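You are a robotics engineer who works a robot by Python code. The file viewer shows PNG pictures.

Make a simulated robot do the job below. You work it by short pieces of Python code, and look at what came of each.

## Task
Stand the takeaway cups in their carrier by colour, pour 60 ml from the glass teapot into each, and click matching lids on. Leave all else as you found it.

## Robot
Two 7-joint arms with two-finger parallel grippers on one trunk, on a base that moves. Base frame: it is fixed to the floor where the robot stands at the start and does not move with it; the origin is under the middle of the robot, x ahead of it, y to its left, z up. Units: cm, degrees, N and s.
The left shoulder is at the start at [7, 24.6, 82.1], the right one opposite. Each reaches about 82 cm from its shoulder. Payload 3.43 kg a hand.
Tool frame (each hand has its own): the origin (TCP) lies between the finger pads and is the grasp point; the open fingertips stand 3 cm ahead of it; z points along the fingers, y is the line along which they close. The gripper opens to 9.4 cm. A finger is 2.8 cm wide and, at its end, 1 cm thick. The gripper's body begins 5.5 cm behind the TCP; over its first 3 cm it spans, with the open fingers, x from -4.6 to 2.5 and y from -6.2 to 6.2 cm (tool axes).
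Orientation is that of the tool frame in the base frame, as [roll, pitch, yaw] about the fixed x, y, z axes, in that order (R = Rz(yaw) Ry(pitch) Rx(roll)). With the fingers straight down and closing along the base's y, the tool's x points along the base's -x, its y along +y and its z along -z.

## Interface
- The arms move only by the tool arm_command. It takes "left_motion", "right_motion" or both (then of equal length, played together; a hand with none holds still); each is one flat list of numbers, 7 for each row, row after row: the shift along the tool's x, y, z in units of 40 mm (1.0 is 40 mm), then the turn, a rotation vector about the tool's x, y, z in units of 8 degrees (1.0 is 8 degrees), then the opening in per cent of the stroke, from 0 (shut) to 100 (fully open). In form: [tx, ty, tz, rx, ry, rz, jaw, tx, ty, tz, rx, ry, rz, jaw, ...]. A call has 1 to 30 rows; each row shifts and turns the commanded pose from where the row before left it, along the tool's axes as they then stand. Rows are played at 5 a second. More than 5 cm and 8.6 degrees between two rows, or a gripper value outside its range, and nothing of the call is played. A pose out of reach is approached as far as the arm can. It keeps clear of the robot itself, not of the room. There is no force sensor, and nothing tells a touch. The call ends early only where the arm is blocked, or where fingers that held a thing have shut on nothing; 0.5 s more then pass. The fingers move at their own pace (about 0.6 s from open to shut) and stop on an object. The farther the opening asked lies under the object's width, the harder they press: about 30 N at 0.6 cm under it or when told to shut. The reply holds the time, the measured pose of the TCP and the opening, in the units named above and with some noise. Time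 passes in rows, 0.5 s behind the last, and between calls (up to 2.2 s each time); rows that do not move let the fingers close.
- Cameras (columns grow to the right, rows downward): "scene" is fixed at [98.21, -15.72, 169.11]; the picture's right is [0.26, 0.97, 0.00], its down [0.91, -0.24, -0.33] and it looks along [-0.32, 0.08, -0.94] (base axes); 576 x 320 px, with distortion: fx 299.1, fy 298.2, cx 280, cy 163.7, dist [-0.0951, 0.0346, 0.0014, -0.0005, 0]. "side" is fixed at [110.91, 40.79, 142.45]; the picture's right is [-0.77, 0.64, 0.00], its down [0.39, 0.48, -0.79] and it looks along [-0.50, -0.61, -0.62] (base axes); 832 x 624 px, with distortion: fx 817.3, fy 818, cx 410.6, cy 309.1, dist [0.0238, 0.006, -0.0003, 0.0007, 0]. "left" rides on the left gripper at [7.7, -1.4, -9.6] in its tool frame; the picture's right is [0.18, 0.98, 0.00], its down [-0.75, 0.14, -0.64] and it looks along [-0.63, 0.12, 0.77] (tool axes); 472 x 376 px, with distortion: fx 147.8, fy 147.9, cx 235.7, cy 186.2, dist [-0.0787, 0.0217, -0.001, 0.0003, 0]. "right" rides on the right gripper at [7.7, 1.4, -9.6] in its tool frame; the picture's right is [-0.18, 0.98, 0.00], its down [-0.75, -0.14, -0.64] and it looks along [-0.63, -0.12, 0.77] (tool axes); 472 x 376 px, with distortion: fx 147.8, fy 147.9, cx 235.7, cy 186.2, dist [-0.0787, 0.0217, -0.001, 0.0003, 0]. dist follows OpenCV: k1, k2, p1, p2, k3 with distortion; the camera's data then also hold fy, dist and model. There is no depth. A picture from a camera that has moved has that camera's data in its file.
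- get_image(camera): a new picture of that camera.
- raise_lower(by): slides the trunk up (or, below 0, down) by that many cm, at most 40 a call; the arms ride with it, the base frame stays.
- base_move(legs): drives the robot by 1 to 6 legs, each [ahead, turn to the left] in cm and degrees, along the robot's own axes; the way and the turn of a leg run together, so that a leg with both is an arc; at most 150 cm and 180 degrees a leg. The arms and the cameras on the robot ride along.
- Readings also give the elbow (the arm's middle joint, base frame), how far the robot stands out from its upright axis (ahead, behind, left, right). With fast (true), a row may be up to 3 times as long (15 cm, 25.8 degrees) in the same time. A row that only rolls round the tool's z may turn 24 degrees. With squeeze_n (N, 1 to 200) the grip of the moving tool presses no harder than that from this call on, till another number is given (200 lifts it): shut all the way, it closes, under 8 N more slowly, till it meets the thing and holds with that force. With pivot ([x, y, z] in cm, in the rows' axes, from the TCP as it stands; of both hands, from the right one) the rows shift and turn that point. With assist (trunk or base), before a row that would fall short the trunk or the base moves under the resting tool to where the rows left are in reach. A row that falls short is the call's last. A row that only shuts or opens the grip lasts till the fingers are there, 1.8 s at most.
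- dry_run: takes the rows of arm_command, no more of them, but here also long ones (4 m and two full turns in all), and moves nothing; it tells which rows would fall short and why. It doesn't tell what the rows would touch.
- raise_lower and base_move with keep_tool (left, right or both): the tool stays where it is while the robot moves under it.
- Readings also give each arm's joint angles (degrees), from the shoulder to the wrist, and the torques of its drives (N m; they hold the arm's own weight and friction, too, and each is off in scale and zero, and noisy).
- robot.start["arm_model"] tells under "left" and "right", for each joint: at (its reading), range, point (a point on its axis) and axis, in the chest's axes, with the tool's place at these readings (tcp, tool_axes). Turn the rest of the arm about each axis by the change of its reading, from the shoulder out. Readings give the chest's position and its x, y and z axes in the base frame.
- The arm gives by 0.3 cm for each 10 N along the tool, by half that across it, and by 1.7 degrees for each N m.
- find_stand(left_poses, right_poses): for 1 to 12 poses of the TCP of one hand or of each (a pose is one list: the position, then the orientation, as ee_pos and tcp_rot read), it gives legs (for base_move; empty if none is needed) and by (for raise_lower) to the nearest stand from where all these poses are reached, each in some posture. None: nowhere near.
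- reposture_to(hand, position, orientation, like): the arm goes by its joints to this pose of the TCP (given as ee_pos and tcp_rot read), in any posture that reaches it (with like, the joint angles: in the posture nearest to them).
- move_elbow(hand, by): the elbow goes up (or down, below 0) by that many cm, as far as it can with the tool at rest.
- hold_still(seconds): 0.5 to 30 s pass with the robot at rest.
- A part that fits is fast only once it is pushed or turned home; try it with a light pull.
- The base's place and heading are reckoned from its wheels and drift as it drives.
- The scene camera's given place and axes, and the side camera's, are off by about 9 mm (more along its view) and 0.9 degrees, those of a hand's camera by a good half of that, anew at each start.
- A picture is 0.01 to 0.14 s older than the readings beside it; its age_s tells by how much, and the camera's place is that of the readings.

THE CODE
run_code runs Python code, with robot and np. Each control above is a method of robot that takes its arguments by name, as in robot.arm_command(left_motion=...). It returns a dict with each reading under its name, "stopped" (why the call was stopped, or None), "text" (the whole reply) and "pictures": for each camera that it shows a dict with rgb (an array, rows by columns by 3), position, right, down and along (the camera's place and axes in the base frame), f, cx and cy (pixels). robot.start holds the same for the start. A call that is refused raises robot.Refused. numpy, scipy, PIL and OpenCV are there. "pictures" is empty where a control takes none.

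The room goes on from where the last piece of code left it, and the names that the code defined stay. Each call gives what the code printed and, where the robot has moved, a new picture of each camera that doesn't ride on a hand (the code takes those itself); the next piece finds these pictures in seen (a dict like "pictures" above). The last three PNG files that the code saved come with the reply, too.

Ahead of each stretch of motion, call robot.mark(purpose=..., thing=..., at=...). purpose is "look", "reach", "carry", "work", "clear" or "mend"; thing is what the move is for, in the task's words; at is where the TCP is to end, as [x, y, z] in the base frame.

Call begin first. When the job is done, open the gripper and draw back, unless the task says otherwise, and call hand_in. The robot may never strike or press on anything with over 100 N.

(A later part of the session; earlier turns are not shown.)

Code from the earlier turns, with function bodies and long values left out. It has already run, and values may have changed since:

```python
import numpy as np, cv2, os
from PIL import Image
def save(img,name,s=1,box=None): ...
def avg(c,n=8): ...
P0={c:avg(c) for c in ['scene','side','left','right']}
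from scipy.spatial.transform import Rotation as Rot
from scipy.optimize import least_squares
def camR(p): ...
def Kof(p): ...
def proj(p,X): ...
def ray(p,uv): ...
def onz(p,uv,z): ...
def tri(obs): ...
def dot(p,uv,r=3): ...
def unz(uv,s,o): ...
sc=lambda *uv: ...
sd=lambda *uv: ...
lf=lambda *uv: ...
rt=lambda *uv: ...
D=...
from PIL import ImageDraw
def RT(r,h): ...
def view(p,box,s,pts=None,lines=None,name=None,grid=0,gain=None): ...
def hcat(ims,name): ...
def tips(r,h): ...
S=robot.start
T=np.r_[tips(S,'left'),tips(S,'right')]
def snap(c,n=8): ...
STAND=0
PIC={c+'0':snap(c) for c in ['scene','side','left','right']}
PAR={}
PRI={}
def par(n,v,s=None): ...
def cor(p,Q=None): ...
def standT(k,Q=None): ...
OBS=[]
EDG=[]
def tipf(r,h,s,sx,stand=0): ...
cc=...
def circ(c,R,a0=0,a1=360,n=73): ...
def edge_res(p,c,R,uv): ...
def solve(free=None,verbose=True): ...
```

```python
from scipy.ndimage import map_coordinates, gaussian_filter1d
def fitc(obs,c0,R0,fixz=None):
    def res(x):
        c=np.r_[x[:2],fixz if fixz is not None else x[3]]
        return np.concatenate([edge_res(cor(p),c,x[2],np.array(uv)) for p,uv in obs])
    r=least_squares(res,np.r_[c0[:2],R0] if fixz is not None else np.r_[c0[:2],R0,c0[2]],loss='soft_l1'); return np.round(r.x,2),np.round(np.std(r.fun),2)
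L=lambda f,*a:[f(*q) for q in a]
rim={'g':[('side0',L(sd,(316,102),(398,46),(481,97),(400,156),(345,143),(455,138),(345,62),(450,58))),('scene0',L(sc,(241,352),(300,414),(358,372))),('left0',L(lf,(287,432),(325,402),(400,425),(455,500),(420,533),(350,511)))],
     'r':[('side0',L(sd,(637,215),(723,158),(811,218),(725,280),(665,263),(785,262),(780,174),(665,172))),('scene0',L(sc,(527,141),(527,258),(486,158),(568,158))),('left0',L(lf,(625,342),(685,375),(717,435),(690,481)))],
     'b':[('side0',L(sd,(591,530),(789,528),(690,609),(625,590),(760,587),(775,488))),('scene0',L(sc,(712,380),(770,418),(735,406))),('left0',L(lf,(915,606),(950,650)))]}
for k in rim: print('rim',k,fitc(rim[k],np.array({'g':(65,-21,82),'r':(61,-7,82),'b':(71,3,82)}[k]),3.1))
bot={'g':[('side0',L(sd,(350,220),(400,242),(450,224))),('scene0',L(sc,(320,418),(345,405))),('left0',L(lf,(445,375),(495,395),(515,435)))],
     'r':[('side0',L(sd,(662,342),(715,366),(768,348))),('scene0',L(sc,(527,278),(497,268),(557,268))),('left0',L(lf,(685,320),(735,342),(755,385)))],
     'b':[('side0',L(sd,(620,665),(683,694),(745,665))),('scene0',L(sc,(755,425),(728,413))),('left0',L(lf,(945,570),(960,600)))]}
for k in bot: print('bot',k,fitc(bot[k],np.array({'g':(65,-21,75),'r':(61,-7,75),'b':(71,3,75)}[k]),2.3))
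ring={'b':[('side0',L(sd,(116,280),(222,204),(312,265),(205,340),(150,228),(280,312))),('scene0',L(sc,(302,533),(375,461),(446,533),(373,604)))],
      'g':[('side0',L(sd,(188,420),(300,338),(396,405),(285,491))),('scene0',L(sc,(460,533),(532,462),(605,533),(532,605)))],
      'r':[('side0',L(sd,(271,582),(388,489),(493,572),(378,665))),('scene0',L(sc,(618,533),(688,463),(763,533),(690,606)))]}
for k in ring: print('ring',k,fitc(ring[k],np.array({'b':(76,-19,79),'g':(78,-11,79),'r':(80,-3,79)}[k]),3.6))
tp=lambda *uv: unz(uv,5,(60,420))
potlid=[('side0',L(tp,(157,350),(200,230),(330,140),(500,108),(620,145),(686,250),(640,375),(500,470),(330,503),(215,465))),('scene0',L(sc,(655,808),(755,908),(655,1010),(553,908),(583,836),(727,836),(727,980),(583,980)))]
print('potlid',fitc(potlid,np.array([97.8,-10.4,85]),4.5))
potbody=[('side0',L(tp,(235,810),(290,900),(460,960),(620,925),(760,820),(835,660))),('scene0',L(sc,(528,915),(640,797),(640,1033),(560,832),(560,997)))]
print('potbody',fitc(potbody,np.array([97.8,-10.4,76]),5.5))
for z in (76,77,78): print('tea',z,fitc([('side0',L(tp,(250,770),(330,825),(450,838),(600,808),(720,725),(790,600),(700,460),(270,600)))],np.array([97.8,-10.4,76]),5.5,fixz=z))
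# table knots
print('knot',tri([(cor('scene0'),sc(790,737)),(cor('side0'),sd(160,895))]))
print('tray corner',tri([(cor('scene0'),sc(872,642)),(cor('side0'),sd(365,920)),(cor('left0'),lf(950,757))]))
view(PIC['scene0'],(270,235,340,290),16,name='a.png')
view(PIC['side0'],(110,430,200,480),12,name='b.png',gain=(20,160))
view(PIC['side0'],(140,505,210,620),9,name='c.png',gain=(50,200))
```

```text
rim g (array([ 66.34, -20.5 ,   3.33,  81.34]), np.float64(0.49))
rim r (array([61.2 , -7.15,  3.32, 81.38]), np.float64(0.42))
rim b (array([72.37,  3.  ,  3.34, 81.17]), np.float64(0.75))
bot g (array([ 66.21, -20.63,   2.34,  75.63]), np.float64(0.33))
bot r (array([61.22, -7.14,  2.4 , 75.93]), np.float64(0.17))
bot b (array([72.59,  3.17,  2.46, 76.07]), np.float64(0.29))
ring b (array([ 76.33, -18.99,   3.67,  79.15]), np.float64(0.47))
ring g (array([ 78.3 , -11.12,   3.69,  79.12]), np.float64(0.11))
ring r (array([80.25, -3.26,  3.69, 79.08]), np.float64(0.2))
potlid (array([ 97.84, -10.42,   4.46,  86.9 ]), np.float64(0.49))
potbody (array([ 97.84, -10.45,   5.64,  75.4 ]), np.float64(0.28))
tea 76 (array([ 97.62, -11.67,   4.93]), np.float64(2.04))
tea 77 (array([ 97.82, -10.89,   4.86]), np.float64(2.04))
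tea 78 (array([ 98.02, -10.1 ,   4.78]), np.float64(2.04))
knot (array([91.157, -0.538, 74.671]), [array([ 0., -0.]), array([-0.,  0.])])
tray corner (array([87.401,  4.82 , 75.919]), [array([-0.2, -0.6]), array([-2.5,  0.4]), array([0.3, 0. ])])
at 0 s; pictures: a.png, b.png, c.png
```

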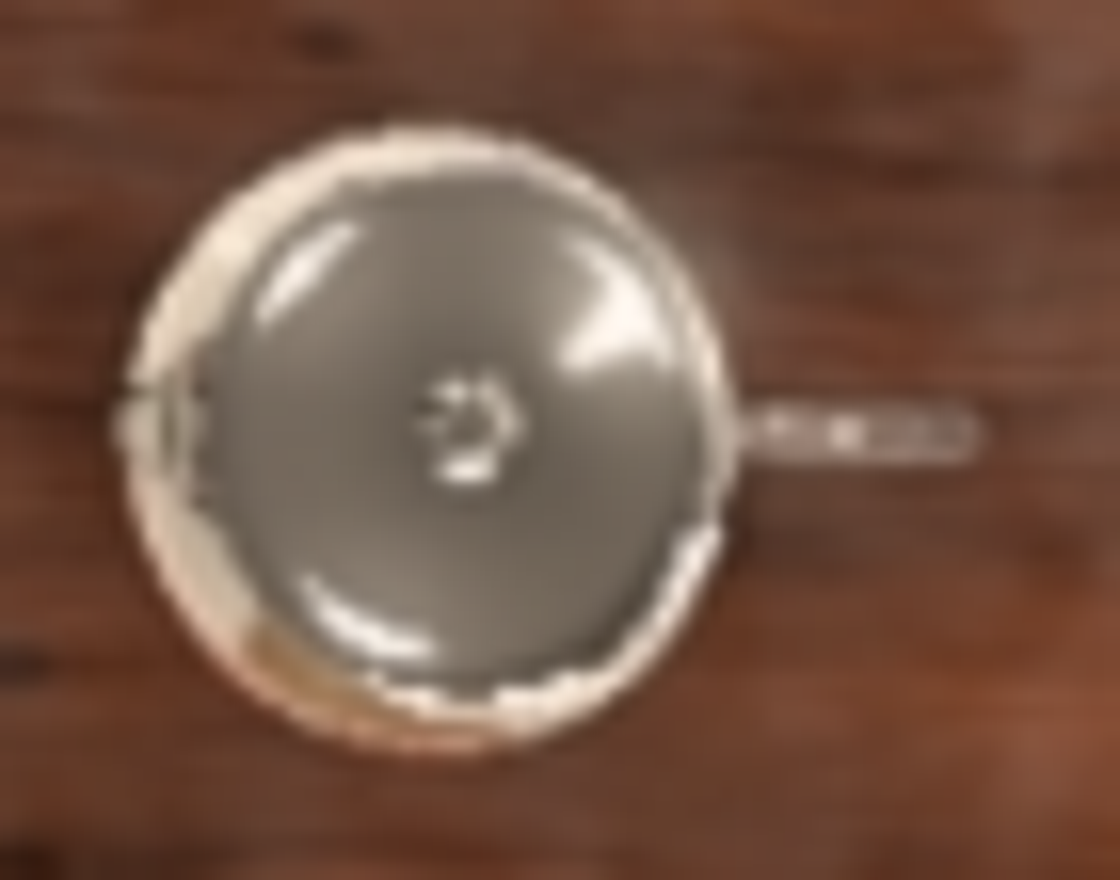

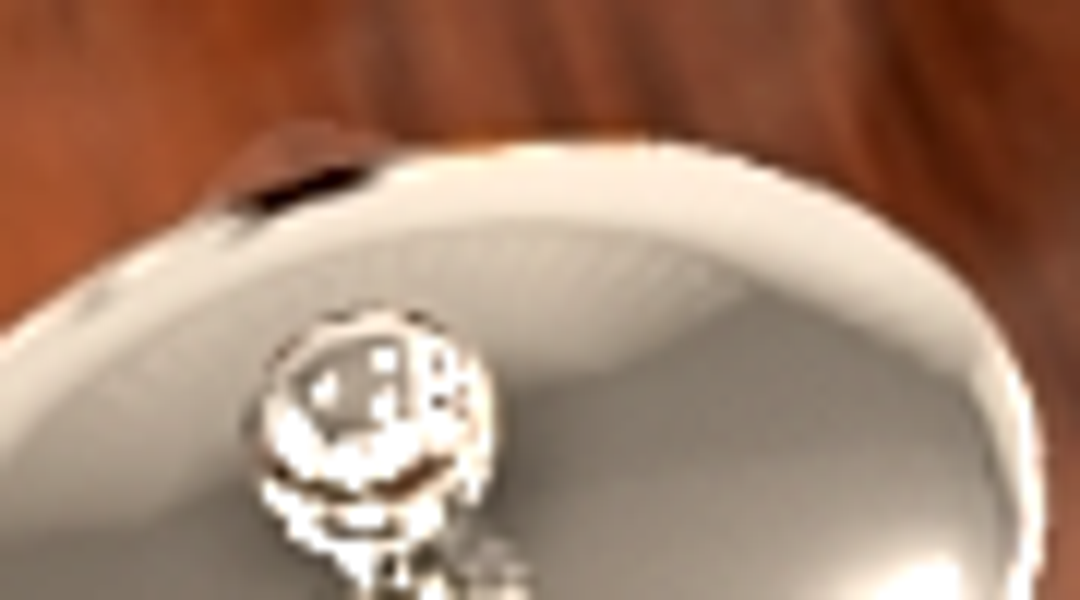

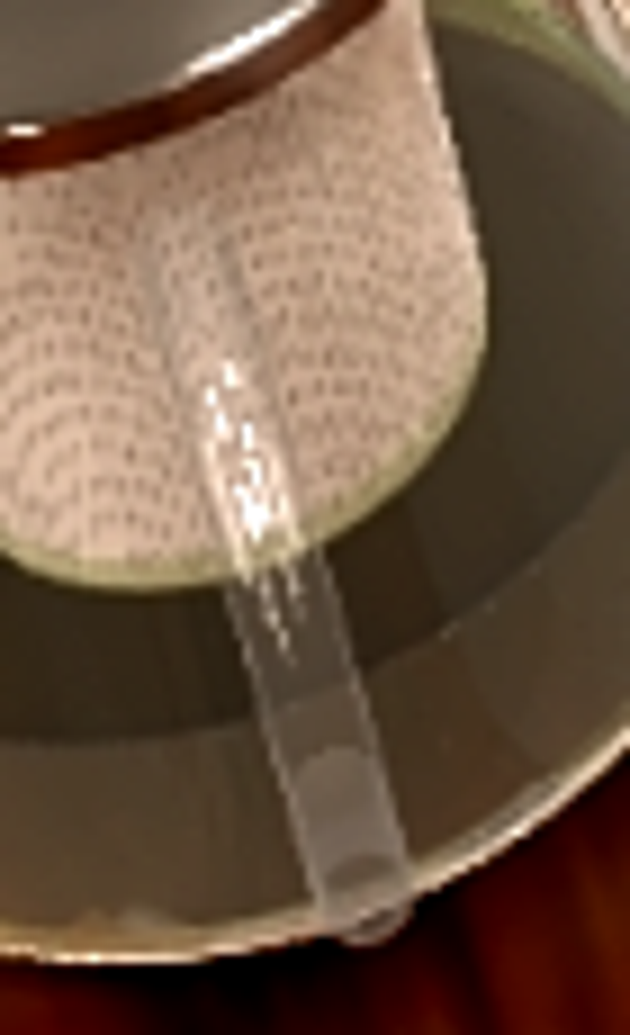

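```python
SC=cor('scene0');SD=cor('side0')
PC=np.array([97.84,-10.42])
s16=lambda *uv: unz(uv,16,(270,235))
for z in (80,82,84):
    X=onz(SC,s16(980,434),z); d=X[:2]-PC; print('handle end',z,X,np.linalg.norm(d),np.degrees(np.arctan2(d[1],d[0])))
print('spout',tri([(SC,s16(114,424)),(SD,unz((315,120),12,(110,430)))]))
def rz(p,uv,zs):
    o=[]
    for z in zs:
        X=onz(p,uv,z); d=X[:2]-PC; o.append((z,round(np.linalg.norm(d),2),round(np.degrees(np.arctan2(d[1],d[0])),1)))
    return [tuple(map(float,a)) for a in o]
s9=lambda *uv: unz(uv,9,(140,505))
print('spout',rz(SD,unz((315,120),12,(110,430)),[85.5,86,86.5]),rz(SC,s16(114,424),[86]))
print('h start',rz(SD,s9(185,235),[83,84,85]))
print('h gloss',rz(SD,s9(250,490),[83,84,85]),rz(SC,s16(845,435),[84]))
print('h tang',rz(SD,s9(378,945),[77,78,79,80,81]))
print('h end',rz(SD,s9(340,790),[77,78,79,80,81]))
print('tea near',rz(SD,tp(450,838),[78,78.5,79,79.5]))
print('infuser',fitc([('side0',L(tp,(380,715),(420,745),(480,755),(560,737),(630,692),(665,630)))],np.r_[PC,79],3,fixz=79))
for k,pts,pts2,pts3 in [('b',[(803,510),(868,459),(942,510),(875,563)],[(964,535),(875,599),(810,580),(935,582)],[(875,613),(815,595),(935,596)]),('r',[(470,385),(538,339),(605,385),(537,433)],[(446,410),(627,410),(537,467),(480,453)],[(537,481),(480,466),(595,465)])]:
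    c=np.r_[PAR['lid_'+k],76.8]
    print(k,fitc([('side0',L(sd,*pts))],c,2.5,fixz=76.8),[fitc([('side0',L(sd,*pts2))],c,3.4,fixz=z)[0] for z in(75.6,75.9)],[fitc([('side0',L(sd,*pts3))],c,3.4,fixz=z)[0] for z in(75.,75.3)],c)
print('hole',fitc([('side0',L(sd,(292,582),(385,507),(471,575),(378,648)))],np.array([80.25,-3.26,79.1]),2.9,fixz=79.1))
AM=robot.start['arm_model']
def fk(h,q,full=False):
    m=AM[h]; R=np.eye(3); t=np.zeros(3); pts=[];ax=[]
    for i in range(7):
        a=np.array(m['axis'][i]);a=a/np.linalg.norm(a); p=np.array(m['point'][i]); pts.append(R@p+t); ax.append(R@a)
        th=np.radians(q[i]-m['at'][i]); K=np.array([[0,-a[2],a[1]],[a[2],0,-a[0]],[-a[1],a[0],0]]); Ri=np.eye(3)+np.sin(th)*K+(1-np.cos(th))*K@K
        t=R@(p-Ri@p)+t; R=R@Ri
    X=R@np.array(m['tcp'])+t; RR=R@np.array(m['tool_axes']).T
    return (X,RR,np.array(pts),np.array(ax)) if full else (X,RR)
for j4 in (2,20,45,90,120,144):
    q=list(AM['left']['at']);q[3]=j4;o=fk('left',q,True);print(j4,np.linalg.norm(o[2][5]-o[2][1]))
for j6 in (0,-60,-100,-138,-164):
    q=list(AM['left']['at']);q[5]=j6;o=fk('left',q,True);print(j6,np.degrees(np.arccos(-o[3][4]@o[1][:,2])))
```

```text
handle end 80 [100.23   -1.083  80.   ] 9.637590873646941 75.64227880767217
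handle end 82 [100.184  -1.413  82.   ] 9.306474186106108 75.41374582755132
handle end 84 [100.138  -1.744  84.   ] 8.975516481308377 75.16835512925667
spout (array([ 96.271, -16.031,  86.121]), [array([-0. , -0.3]), array([-0.9,  0.3])])
spout [(85.5, 6.48, -106.3), (86.0, 5.96, -106.4), (86.5, 5.44, -106.6)] [(86.0, 5.82, -104.8)]
h start [(83.0, 2.87, 77.0), (84.0, 3.71, 76.6), (85.0, 4.55, 76.5)]
h gloss [(83.0, 6.07, 75.6), (84.0, 6.85, 75.7), (85.0, 7.63, 75.7)] [(84.0, 6.66, 74.9)]
h tang [(77.0, 7.15, 75.6), (78.0, 7.85, 75.6), (79.0, 8.54, 75.6), (80.0, 9.24, 75.6), (81.0, 9.94, 75.6)]
h end [(77.0, 5.27, 76.1), (78.0, 6.0, 76.1), (79.0, 6.72, 76.0), (80.0, 7.45, 76.0), (81.0, 8.17, 75.9)]
tea near [(78.0, 4.87, 50.6), (78.5, 5.21, 52.5), (79.0, 5.55, 54.1), (79.5, 5.89, 55.6)]
infuser (array([98.17, -9.27,  2.77]), np.float64(0.18))
b (array([64.08,  3.9 ,  2.44]), np.float64(0.19)) [array([63.81,  3.43,  3.49]), array([64.02,  3.6 ,  3.48])] [array([63.98,  3.79,  3.24]), array([64.19,  3.95,  3.23])] [64.121  3.861 76.8  ]
r (array([69.29, -8.32,  2.48]), np.float64(0.35)) [array([69.02, -8.69,  3.45]), array([69.21, -8.47,  3.43])] [array([69.16, -8.52,  3.35]), array([69.34, -8.3 ,  3.34])] [69.322 -8.338 76.8  ]
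hole (array([80.31, -3.2 ,  2.96]), np.float64(0.05))
2 62.492824337182746
20 62.485825479921544
45 59.94394221490607
90 48.42215037068361
120 36.54543036551555
144 25.289120173157556
code7:37: RuntimeWarning: invalid value encountered in arccos
  q=list(AM['left']['at']);q[5]=j6;o=fk('left',q,True);print(j6,np.degrees(np.arccos(-o[3][4]@o[1][:,2])))
0 nan
-60 51.31547642780579
-100 83.11383248009241
-138 107.88552933158665
-164 118.07629722441284
at 0 s; pictures: none, as the robot has not moved
```

```python
Rz=lambda a: Rot.from_euler('z',a,degrees=True).as_matrix()
Ry=lambda a: Rot.from_euler('y',a,degrees=True).as_matrix()
Rx=lambda a: Rot.from_euler('x',a,degrees=True).as_matrix()
RD=np.diag([-1.,1,-1])
def ori(psi,pitch=90): return Rz(psi)@Ry(pitch-90)@RD
def row(a,b,jaw):
    return list(a[1].T@(b[0]-a[0])/4)+list(np.degrees(Rot.from_matrix(a[1].T@b[1]).as_rotvec())/8)+[jaw]
CUP={'g':np.array([66.3,-20.53]),'r':np.array([61.2,-7.15]),'b':np.array([72.45,3.07])}
RING={'b':np.array([76.33,-18.99]),'g':np.array([78.3,-11.12]),'r':np.array([80.27,-3.25])}
def pourpose(c,psi,tilt,al=50,lz=85):
    lip=np.r_[c,lz]-Rz(psi)@[1,0,0]
    return (lip+Rz(psi)@Ry(tilt)@np.array([-14,0,-5.7]),ori(psi,al+tilt))
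def seq(psi=-104,pp=-14):
    s=[]
    for k in 'gbr':
        s+=[(np.r_[CUP[k],82.5],ori(psi)),(np.r_[RING[k],83],ori(psi))]
    G=(np.r_[PC+8.2*np.array([.25,.968]),80.4],ori(-104.5,50))
    s+=[(G[0]-8*G[1][:,2],G[1]),G,(G[0]+[0,0,8],G[1]),(np.array([78,12,90.]),ori(-60,65))]
    for k in 'rgb': s+=[pourpose(RING[k],pp,45,lz=87),pourpose(RING[k],pp,80)]
    s+=[pourpose(RING['b'],pp,45,lz=87),(np.array([78,12,90.]),ori(-60,65)),G]
    for k in 'bgr': s+=[(np.r_[PAR['lid_'+k],79],ori(psi)),(np.r_[RING[k],85],ori(psi))]
    return s
def dry(poses,stand=(0,0,0,0),start=None):
    A=Rz(-stand[2]); cur=start or RT(S,'left'); rows=[]
    for t,R in poses:
        n=(A@(t-np.array([stand[0],stand[1],stand[3]])),A@R); rows+=row(cur,n,100); cur=n
    return robot.dry_run(left_motion=[float(x) for x in rows])
for st in [(31,-3.8,-14,20),(33,-4,-14,25)]:
    r=dry(seq(),st); print(st,r['text']); 
print(r.keys())
```

```text
Traceback (most recent call last):
  File "code8", line 30, in <module>
    r=dry(seq(),st); print(st,r['text']);
  File "code8", line 28, in dry
    return robot.dry_run(left_motion=[float(x) for x in rows])
           ~~~~~~~~~~~~~^^^^^^^^^^^^^^^^^^^^^^^^^^^^^^^^^^^^^^
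Refused: row 22 goes too far
at 0 s; pictures: scene, side
```

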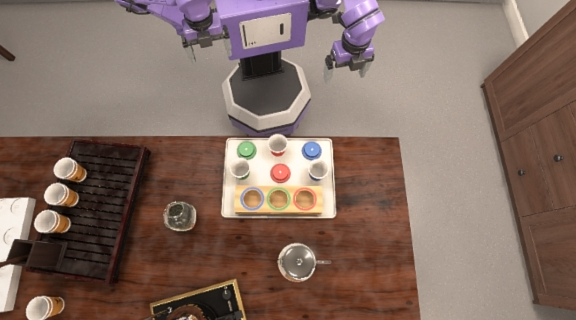

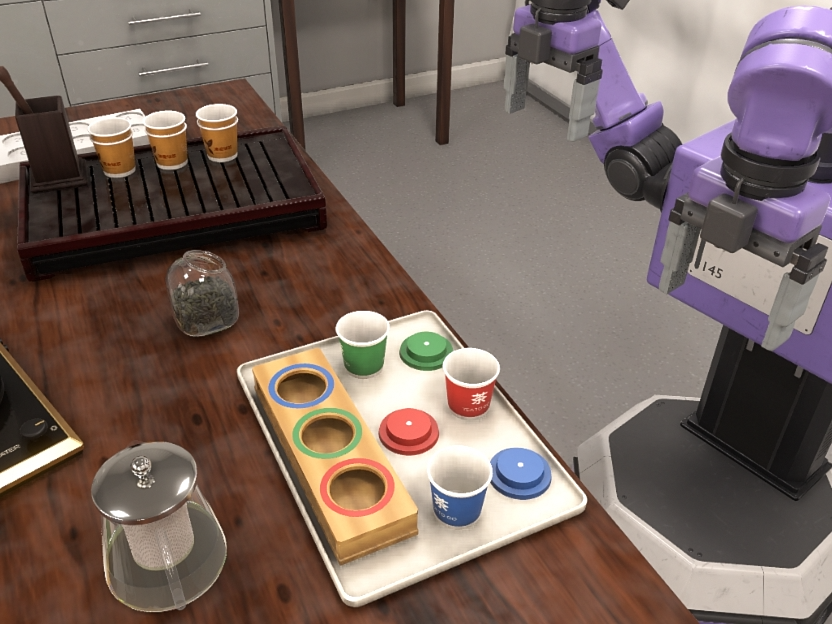

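```python
import time
for st in [(31,-3.8,-14,20),(33,-4,-14,25),(31,-3.8,-14,0)]:
    t0=time.time(); s=seq()
    r=dry(s[:16],st); print(st,r['text'],time.time()-t0); r=dry(s[18:],st); print(st,r['text'])
print(r)
```

```text
(31, -3.8, -14, 20) every row is in reach 0.6185755729675293
(31, -3.8, -14, 20) every row is in reach
(33, -4, -14, 25) every row is in reach 2.1776528358459473
(33, -4, -14, 25) every row is in reach
(31, -3.8, -14, 0) left hand would fall short: row 7, 9, 12, 13, 14, 15, 16 (row 7: the arm is stretched; short by 0.8 cm and 1.0 degrees; the last pose is in reach with the trunk moved by 10.0 cm; with assist the robot looks for a place from which the rows are in reach) 2.450749635696411
(31, -3.8, -14, 0) every row is in reach
{'stopped': None, 'text': 'every row is in reach', 'every row is in reach': '', 'pictures': {}}
at 0 s; pictures: scene, side
```

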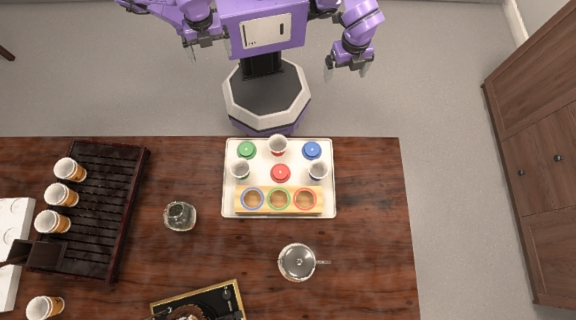

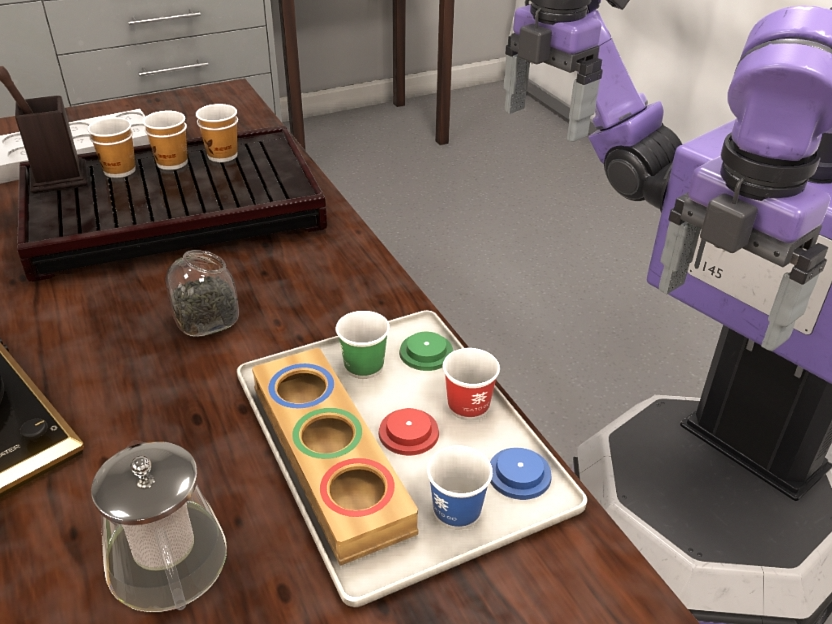

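```python
robot.mark(purpose='reach',thing='green takeaway cup',at=[66.3,-20.5,82.6])
r=robot.raise_lower(by=21); print(r['stopped'])
r=robot.base_move(legs=[[32,-14]]); print(r['text'])
LAST=r; STAND=1
for c in ['scene','side','left','right']: PIC[c+'1']=snap(c)
save(PIC['left1']['rgb'],'a.png',3); save(PIC['right1']['rgb'],'b.png',3)
```

```text
None
time: 5.2
left_ee_pos: [85.58, -2.53, 121.87]
left_tcp_rot: [-180.0, 0.1, 165.8]
left_finger_gap: 9.37
left_joint angles: [153.2, -3.1, 16.7, 45.1, 47.8, -138.6, 67.6]
left_joint torques: [13.3, 2.63, 0.27, -6.24, -0.12, 0.07, -0.09]
left_elbow: [58.57, 12.14, 127.65]
right_ee_pos: [61.67, -33.31, 122.79]
right_tcp_rot: [-180.0, 0.1, 165.8]
right_finger_gap: 9.41
right_joint angles: [169.7, 36.2, 51.9, 88.5, 25.5, -145.3, 99.7]
right_joint torques: [8.41, -2.75, 4.76, -5.24, -0.03, 0.13, 0.03]
right_elbow: [34.14, -45.87, 127.02]
trunk travel left (down, up): [-61.1, 22.9]
robot x, y, heading: [31.14, -4.05, -14.2]
stands out: [58.0, 27.2, 30.9, 47.8]
chest position: [31.18, -3.86, 103.1]
chest axes: [[0.9692, -0.2464, 0.0013], [0.2464, 0.9692, -0.0003], [-0.0012, 0.0006, 1.0]]
at 5 s; pictures: scene, side, a.png, b.png
```

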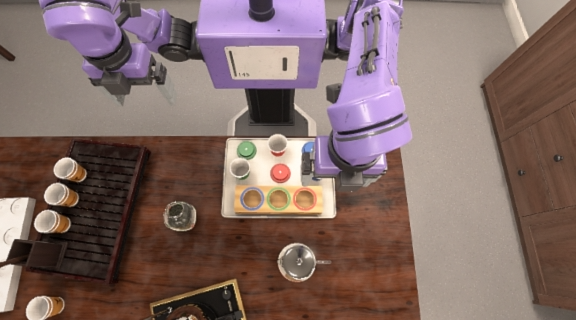

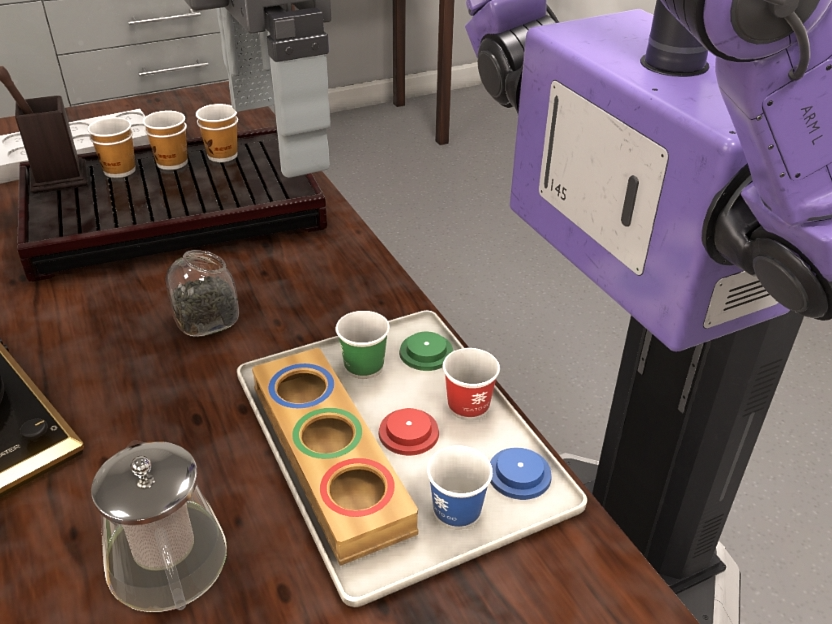

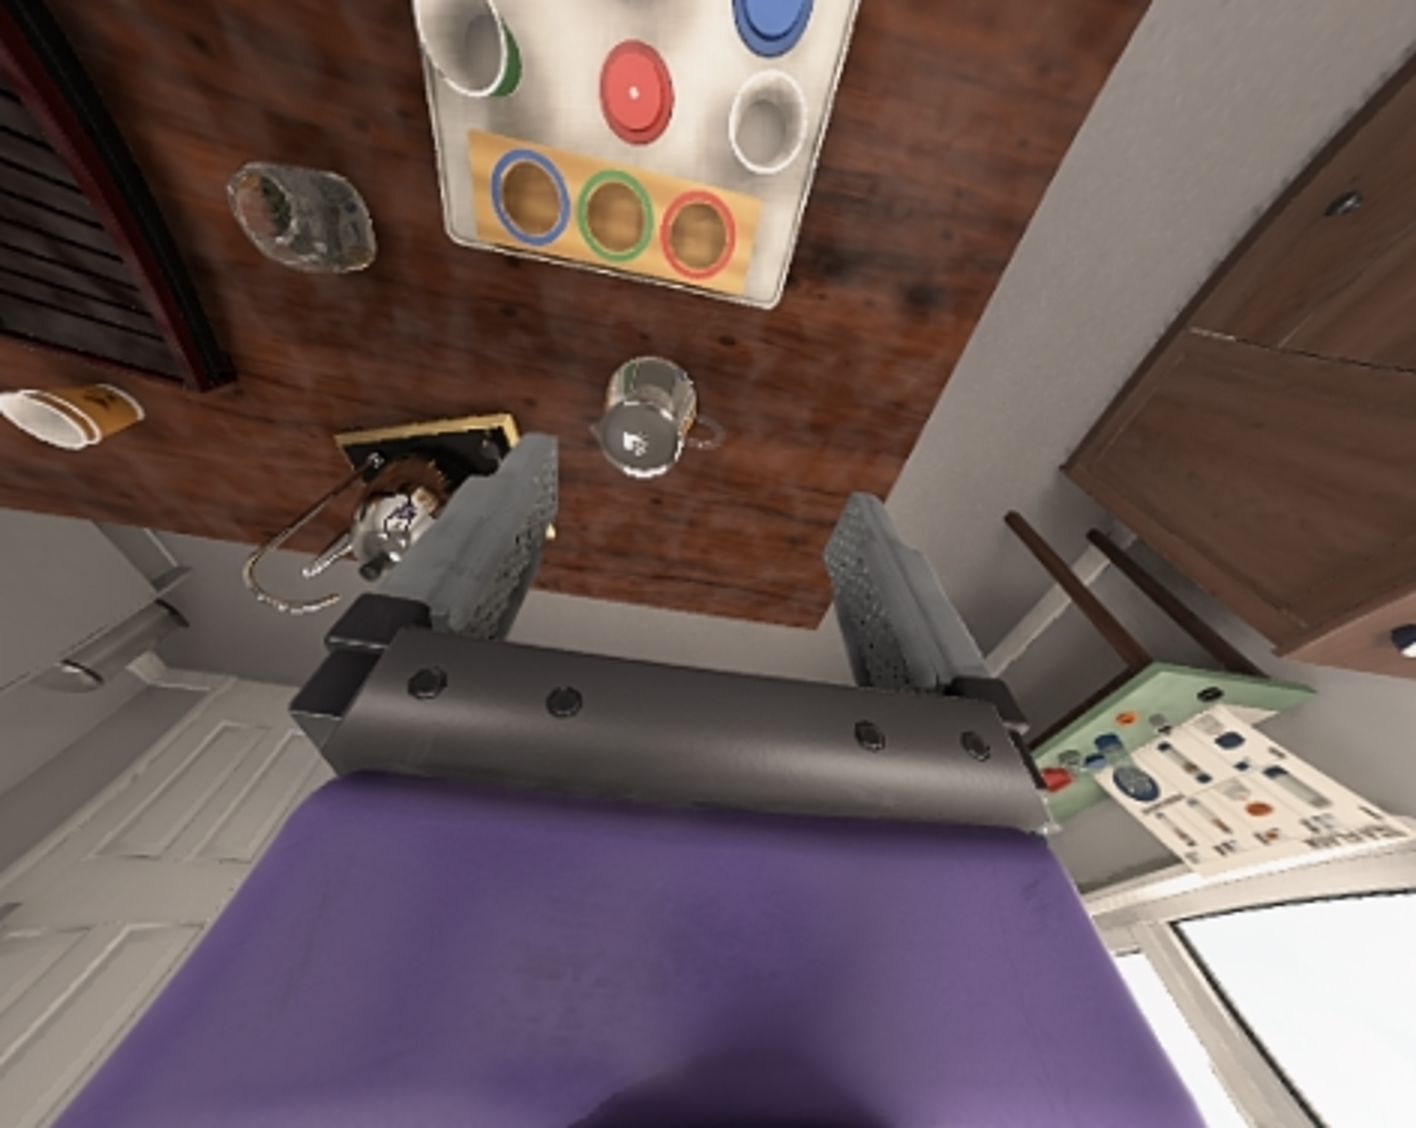

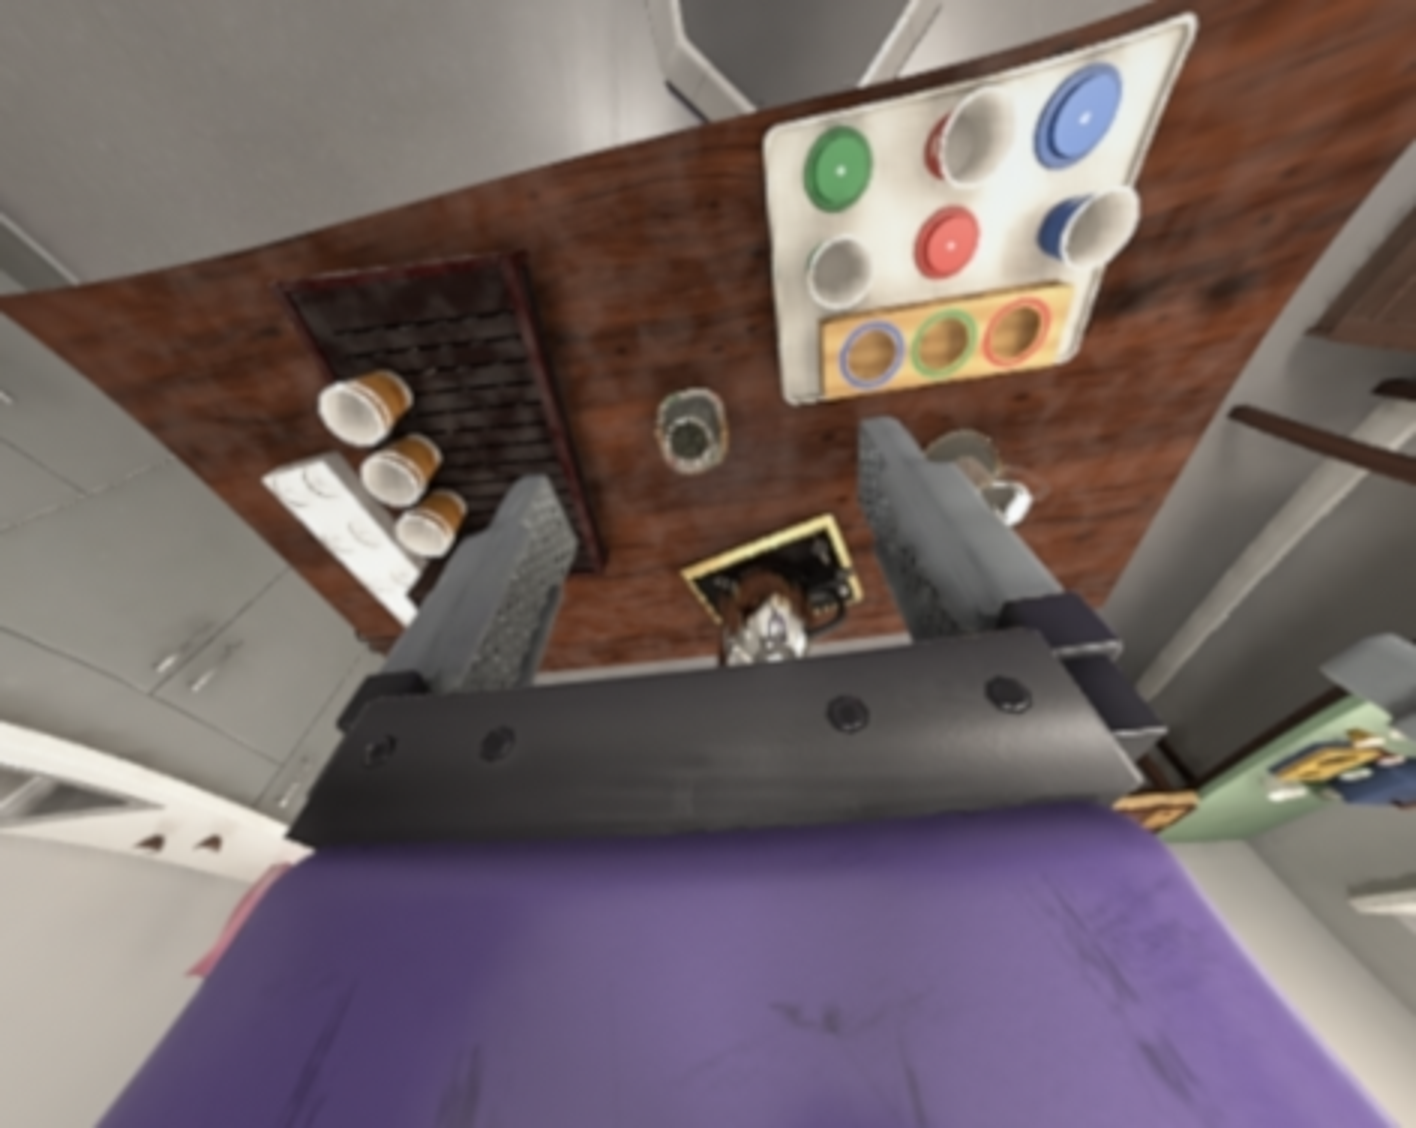

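```python
par('s1',np.zeros(3),[.5,.5,.5])
def noise(n): par('n_'+n,np.zeros(6),[.05,.05,.05,.08,.08,.08])
for n in ['left0','right0','left1','right1']: noise(n)
u3=lambda *uv: unz(uv,3,(0,0))
def lidpt(k): return lambda Q:np.r_[Q['lid_'+k],Q['zl']]
def adddot(pic,k,uv=None,r=2):
    if uv is None: uv=proj(cor(pic),lidpt(k)(PAR))[0]
    d=dot(PIC[pic],dot(PIC[pic],uv,r+1),r); OBS.append((pic,lidpt(k),d,.3)); print(pic,k,d,proj(cor(pic),lidpt(k)(PAR))[0]-d)
adddot('left1','r',u3(634,93));adddot('right1','g',u3(840,171));adddot('right1','r',u3(950,245));adddot('right1','b',u3(1084,119))
def edges(pic,c,R,a0=0,a1=360,n=24,w=1.5,thr=10,fn=None):
    p=cor(pic); im=p['rgb'].astype(float); X=circ(c,R,a0,a1,n+1)[:-1]; a=proj(p,X); t=proj(p,circ(c,R,a0+1,a1+1,n+1)[:-1])-a
    t/=np.linalg.norm(t,axis=1,keepdims=True); nn=np.c_[t[:,1],-t[:,0]]; nn*=np.sign(((a-proj(p,c))*nn).sum(1))[:,None]
    s=np.arange(-w-1,w+1.01,.1); out=[]
    for q,m in zip(a,nn):
        if not(4<q[0]<im.shape[1]-5 and 4<q[1]<im.shape[0]-5): continue
        pts=q+s[:,None]*m; v=np.stack([map_coordinates(im[:,:,ch],[pts[:,1],pts[:,0]],order=1) for ch in range(3)],1)
        g=gaussian_filter1d(v,5,axis=0,order=1)*10
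        g=np.linalg.norm(g,axis=1) if fn is None else g@np.array(fn,float)
        i=10+np.argmax(g[10:-10])
        if g[i]>thr and 10<i<len(s)-11: out.append(pts[i])
    return np.array(out)
for k in RING: par('ring_'+k,RING[k])
par('Rr',3.68)
RF={'b':(.7,0,-.7),'g':(1,0,0),'r':(0,1,0)}
def addring(pic,k,a0=0,a1=360,n=20,w=1.5):
    f=lambda Q:(np.r_[Q['ring_'+k],Q['zc']],Q['Rr'][0]); e=edges(pic,*f(PAR),a0,a1,n,w,fn=RF[k])
    if len(e): EDG.append((pic,f,e,.5)); print(pic,k,len(e),np.round(np.std(edge_res(cor(pic),*f(PAR),e)),2),end='; ')
solve(verbose=False)
for pic in ['scene0','side0','left1','right1']:
    for k in 'bgr': addring(pic,k)
solve()
hcat([view(PIC['side1'],(210,80,350,190),5,tips(LAST,'left')@standT(1)[0].T+standT(1)[1]) if 0 else view(cor('side1'),(210,80,350,190),5,tips(LAST,'left')@standT(1)[0].T+standT(1)[1]),view(cor('left1'),(190,112,250,165),14,gain=(20,160))],'a.png')
```

```text
left1 r [210.872  30.365] [0.653 0.726]
right1 g [279.874  56.446] [0.654 1.557]
right1 r [316.518  81.382] [0.555 1.071]
right1 b [361.14   39.016] [0.081 1.034]
scene0 b 1 0.0; scene0 g 5 0.63; scene0 r 3 0.57; side0 g 2 0.0; side0 r 1 0.0; left1 b 1 0.0; left1 g 2 0.4; left1 r 3 0.29; right1 b 1 0.0; right1 g 3 0.93; right1 r 5 0.87; cost 26.292598112118515 157
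c_scene [-0.09 -0.03 -0.18 -0.08  0.13  0.76] +- [0.44 0.43 0.38 0.25 0.26 0.29]
c_side [-0.04 -0.24 -0.4  -0.41 -0.75 -0.05] +- [0.34 0.28 0.29 0.17 0.2  0.18]
c_left [ 0.22 -0.09  0.07 -0.32  0.19  0.67] +- [0.08 0.09 0.12 0.23 0.19 0.19]
c_right [ 0.22  0.13  0.93  0.22 -0.16  0.09] +- [0.08 0.08 0.11 0.22 0.19 0.19]
fw [1.31] +- [0.03]
zl [76.87] +- [0.14]
lid_g [ 58.78 -17.49] +- [0.12 0.11]
lid_r [69.34 -8.34] +- [0.12 0.11]
lid_b [64.14  3.87] +- [0.13 0.09]
zc [78.88] +- [0.17]
c1 [ 70.94 -23.25] +- [0.17 0.2 ]
c2 [ 78.86 -25.43] +- [0.17 0.21]
c3 [85.61  0.7 ] +- [0.18 0.16]
c4 [77.5   2.81] +- [0.17 0.14]
knob [ 97.85 -10.43  88.64] +- [0.2  0.23 0.27]
s1 [ 0.25 -0.01  0.34] +- [0.15 0.23 0.27]
ring_b [ 72.36 -11.68] +- [1.15 2.7 ]
ring_g [ 78.37 -10.96] +- [0.16 0.15]
ring_r [80.46 -2.95] +- [0.15 0.14]
Rr [5.52] +- [0.05]
at 5 s; pictures: a.png
```

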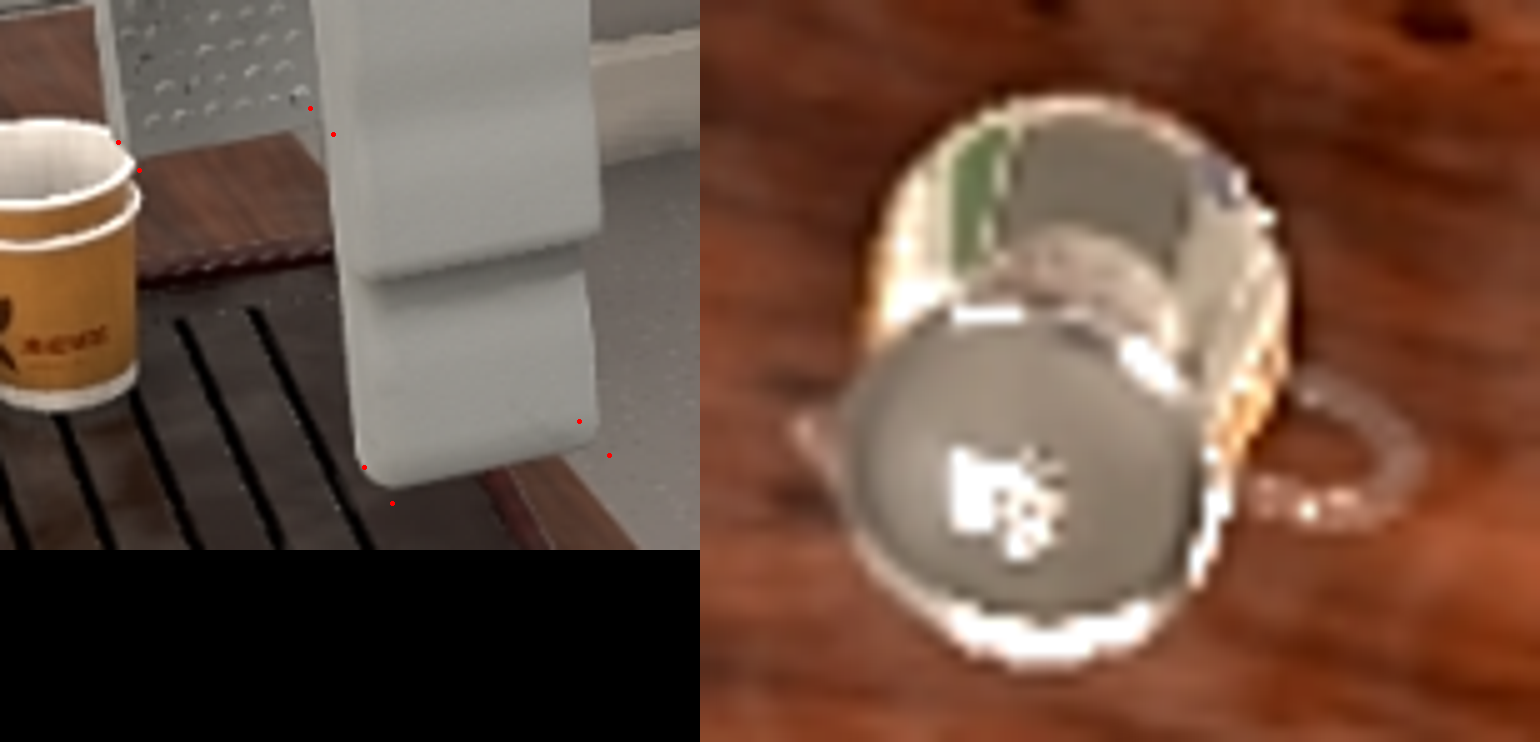

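```python
EDG.clear()
for k in RING: par('ring_'+k,RING[k],2)
par('Rr',3.68,.5)
for pic in ['scene0','side0','left1','right1']:
    for k in 'bgr': addring(pic,k)
solve()
from scipy.interpolate import PchipInterpolator
def toW(t,R): A,b=standT(STAND); return A@t+b,A@R
def toR(t,R): A,b=standT(STAND); return A.T@(np.asarray(t,float)-b),A.T@R
def now(): return toW(*RT(LAST,'left'))
JAW=100.
def path(wps,start=None,v=3.6,w=7.5,jaw=None,ease=(True,True),n=None):
    """smooth path through world waypoints [(t,R),...] -> poses"""
    start=start or now(); W=[start]+list(wps); R0=start[1]
    pos=np.array([np.asarray(a[0],float) for a in W]); rv=np.array([Rot.from_matrix(a[1]@R0.T).as_rotvec() for a in W])
    d=np.maximum(np.linalg.norm(np.diff(pos,axis=0),axis=1)/v,np.degrees(np.linalg.norm(np.diff(rv,axis=0),axis=1))/w)
    s=np.r_[0,np.cumsum(np.maximum(d,1e-3)**.7)]; f=PchipInterpolator(s,np.c_[pos,rv]); ss=np.linspace(0,s[-1],400); F=f(ss)
    dd=np.maximum(np.linalg.norm(np.diff(F[:,:3],axis=0),axis=1)/v,np.degrees(np.linalg.norm(np.diff(F[:,3:],axis=0),axis=1))/w)+1e-9
    c=np.r_[0,np.cumsum(dd)]; m=(c[1:]+c[:-1])/2; sp=np.ones_like(m)
    if ease[0]: sp=np.minimum(sp,np.sqrt(.04+.7*m))
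    if ease[1]: sp=np.minimum(sp,np.sqrt(.02+.5*(c[-1]-m)))
    tt=np.r_[0,np.cumsum(dd/sp)]; n=n or max(1,int(np.ceil(tt[-1])))
    G=f(np.interp(np.linspace(0,tt[-1],n+1)[1:],tt,ss))
    return [(g[:3],Rot.from_rotvec(g[3:]).as_matrix()@R0) for g in G]
CMD=None; LOG=[]
def play(poses,jaw=None,start=None,dryrun=False,quiet=False,**kw):
    global LAST,JAW,CMD
    n=len(poses); jaws=[JAW]*n if jaw is None else (list(np.linspace(JAW,jaw,n+1)[1:]) if np.isscalar(jaw) else list(jaw))
    cur=toR(*start) if start else RT(LAST,'left'); rows=[]
    for p,j in zip(poses,jaws):
        q=toR(*p); rows.append(row(cur,q,j)); cur=q
    if dryrun: return robot.dry_run(left_motion=[float(x) for a in rows for x in a])['text']
    for i in range(0,n,30):
        r=robot.arm_command(left_motion=[float(x) for a in rows[i:i+30] for x in a],**kw); LAST=r
        if r['stopped']: print('STOPPED',r['stopped']); break
    JAW=jaws[-1]; CMD=cur; t,R=now(); LOG.append((poses[-1],r))
    if not quiet: print('t',r['time'],'rows',n,'at',np.round(t,2),'err',np.round(t-poses[-1][0],2),np.round(np.degrees(Rot.from_matrix(R@poses[-1][1].T).as_rotvec()),2),'gap',r['left_finger_gap'],'q',r['left_joint angles'],'tq',r['left_joint torques'])
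    return r
OC=ori(-104)
robot.mark(purpose='reach',thing='green takeaway cup',at=[66.3,-20.5,82.6])
ps=path([(np.r_[CUP['g']+[1,1],93],ori(-100)),(np.r_[CUP['g'],88],OC)]); print(len(ps),play(ps,dryrun=True))
r=play(ps); print(r['text'],r['pictures'].keys())
for c in ['left','side']: PIC[c+'2']=snap(c)
def model():
    Ls=[circ(np.r_[PAR['ring_'+k],PAR['zc']],PAR['Rr'][0]) for k in 'rgb']+[circ(np.r_[CUP[k],81.3],3.33) for k in 'rgb']
    return Ls
def tipsW(): A,b=standT(STAND); return tips(LAST,'left')@A.T+b
view(cor('left2'),(0,0,472,260),3,lines=model(),name='a.png')
view(cor('side2'),(280,220,480,400),5,tipsW(),lines=model(),name='b.png')
```

```text
scene0 b 20 0.28; scene0 g 20 0.2; scene0 r 20 0.19; side0 b 17 1.11; side0 g 17 1.04; side0 r 15 0.88; left1 b 20 0.22; left1 g 20 0.15; left1 r 20 0.21; right1 b 20 0.3; right1 g 19 0.44; right1 r 20 0.43; cost 29.85809811347877 365
c_scene [-0.1  -0.04 -0.06 -0.08  0.12  0.95] +- [0.42 0.41 0.28 0.24 0.25 0.23]
c_side [ 0.04 -0.17 -0.29 -0.45 -0.72 -0.06] +- [0.3  0.23 0.23 0.14 0.17 0.15]
c_left [ 0.21 -0.07  0.03 -0.38  0.14  0.68] +- [0.08 0.08 0.11 0.22 0.18 0.17]
c_right [ 0.23  0.16  0.92  0.12 -0.09  0.01] +- [0.08 0.08 0.11 0.21 0.17 0.18]
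fw [1.32] +- [0.03]
zl [76.86] +- [0.13]
lid_g [ 58.75 -17.51] +- [0.1 0.1]
lid_r [69.3  -8.36] +- [0.1 0.1]
lid_b [64.12  3.84] +- [0.11 0.08]
zc [79.1] +- [0.14]
c1 [ 71.03 -23.07] +- [0.15 0.18]
c2 [ 78.89 -25.26] +- [0.15 0.18]
c3 [85.64  0.82] +- [0.15 0.14]
c4 [77.56  2.92] +- [0.14 0.13]
knob [ 97.8  -10.35  88.7 ] +- [0.16 0.2  0.22]
s1 [ 0.27 -0.09  0.35] +- [0.14 0.22 0.22]
ring_b [ 76.31 -19.03] +- [0.11 0.13]
ring_g [ 78.29 -11.14] +- [0.11 0.12]
ring_r [80.26 -3.28] +- [0.11 0.11]
Rr [3.71] +- [0.01]
16 every row is in reach
t 8.9 rows 16 at [ 66.33 -20.72  88.  ] err [ 0.03 -0.19 -0.  ] [0.17 0.27 0.15] gap 9.37 q [142.6, -8.4, 52.5, 99.5, -13.0, -63.7, -5.2] tq [11.2, 7.75, 3.93, -5.48, -0.1, 0.08, -0.11]
time: 8.9
left_ee_pos: [65.98, -20.82, 88.0]
left_tcp_rot: [-179.7, -0.1, 75.8]
left_finger_gap: 9.37
left_joint angles: [142.6, -8.4, 52.5, 99.5, -13.0, -63.7, -5.2]
left_joint torques: [11.2, 7.75, 3.93, -5.48, -0.1, 0.08, -0.11]
left_elbow: [60.6, 7.27, 124.28]
right_ee_pos: [61.88, -33.34, 122.71]
right_tcp_rot: [-180.0, 0.0, 165.8]
right_finger_gap: 9.41
right_joint angles: [169.7, 36.2, 51.9, 88.6, 25.5, -145.3, 99.7]
right_joint torques: [8.54, -2.92, 4.93, -5.1, 0.09, 0.06, -0.02]
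right_elbow: [34.14, -45.87, 127.02]
left joints allow a turn about the tool's z of: [240.0, -40.0]
trunk travel left (down, up): [-61.1, 22.9]
robot x, y, heading: [31.13, -4.04, -14.2]
stands out: [44.1, 27.2, 30.9, 47.9]
chest position: [31.29, -3.95, 103.09]
chest axes: [[0.969, -0.2469, -0.0002], [0.2469, 0.969, 0.0002], [0.0001, -0.0002, 1.0]] dict_keys([])
at 9 s; pictures: scene, side, a.png, b.png
```

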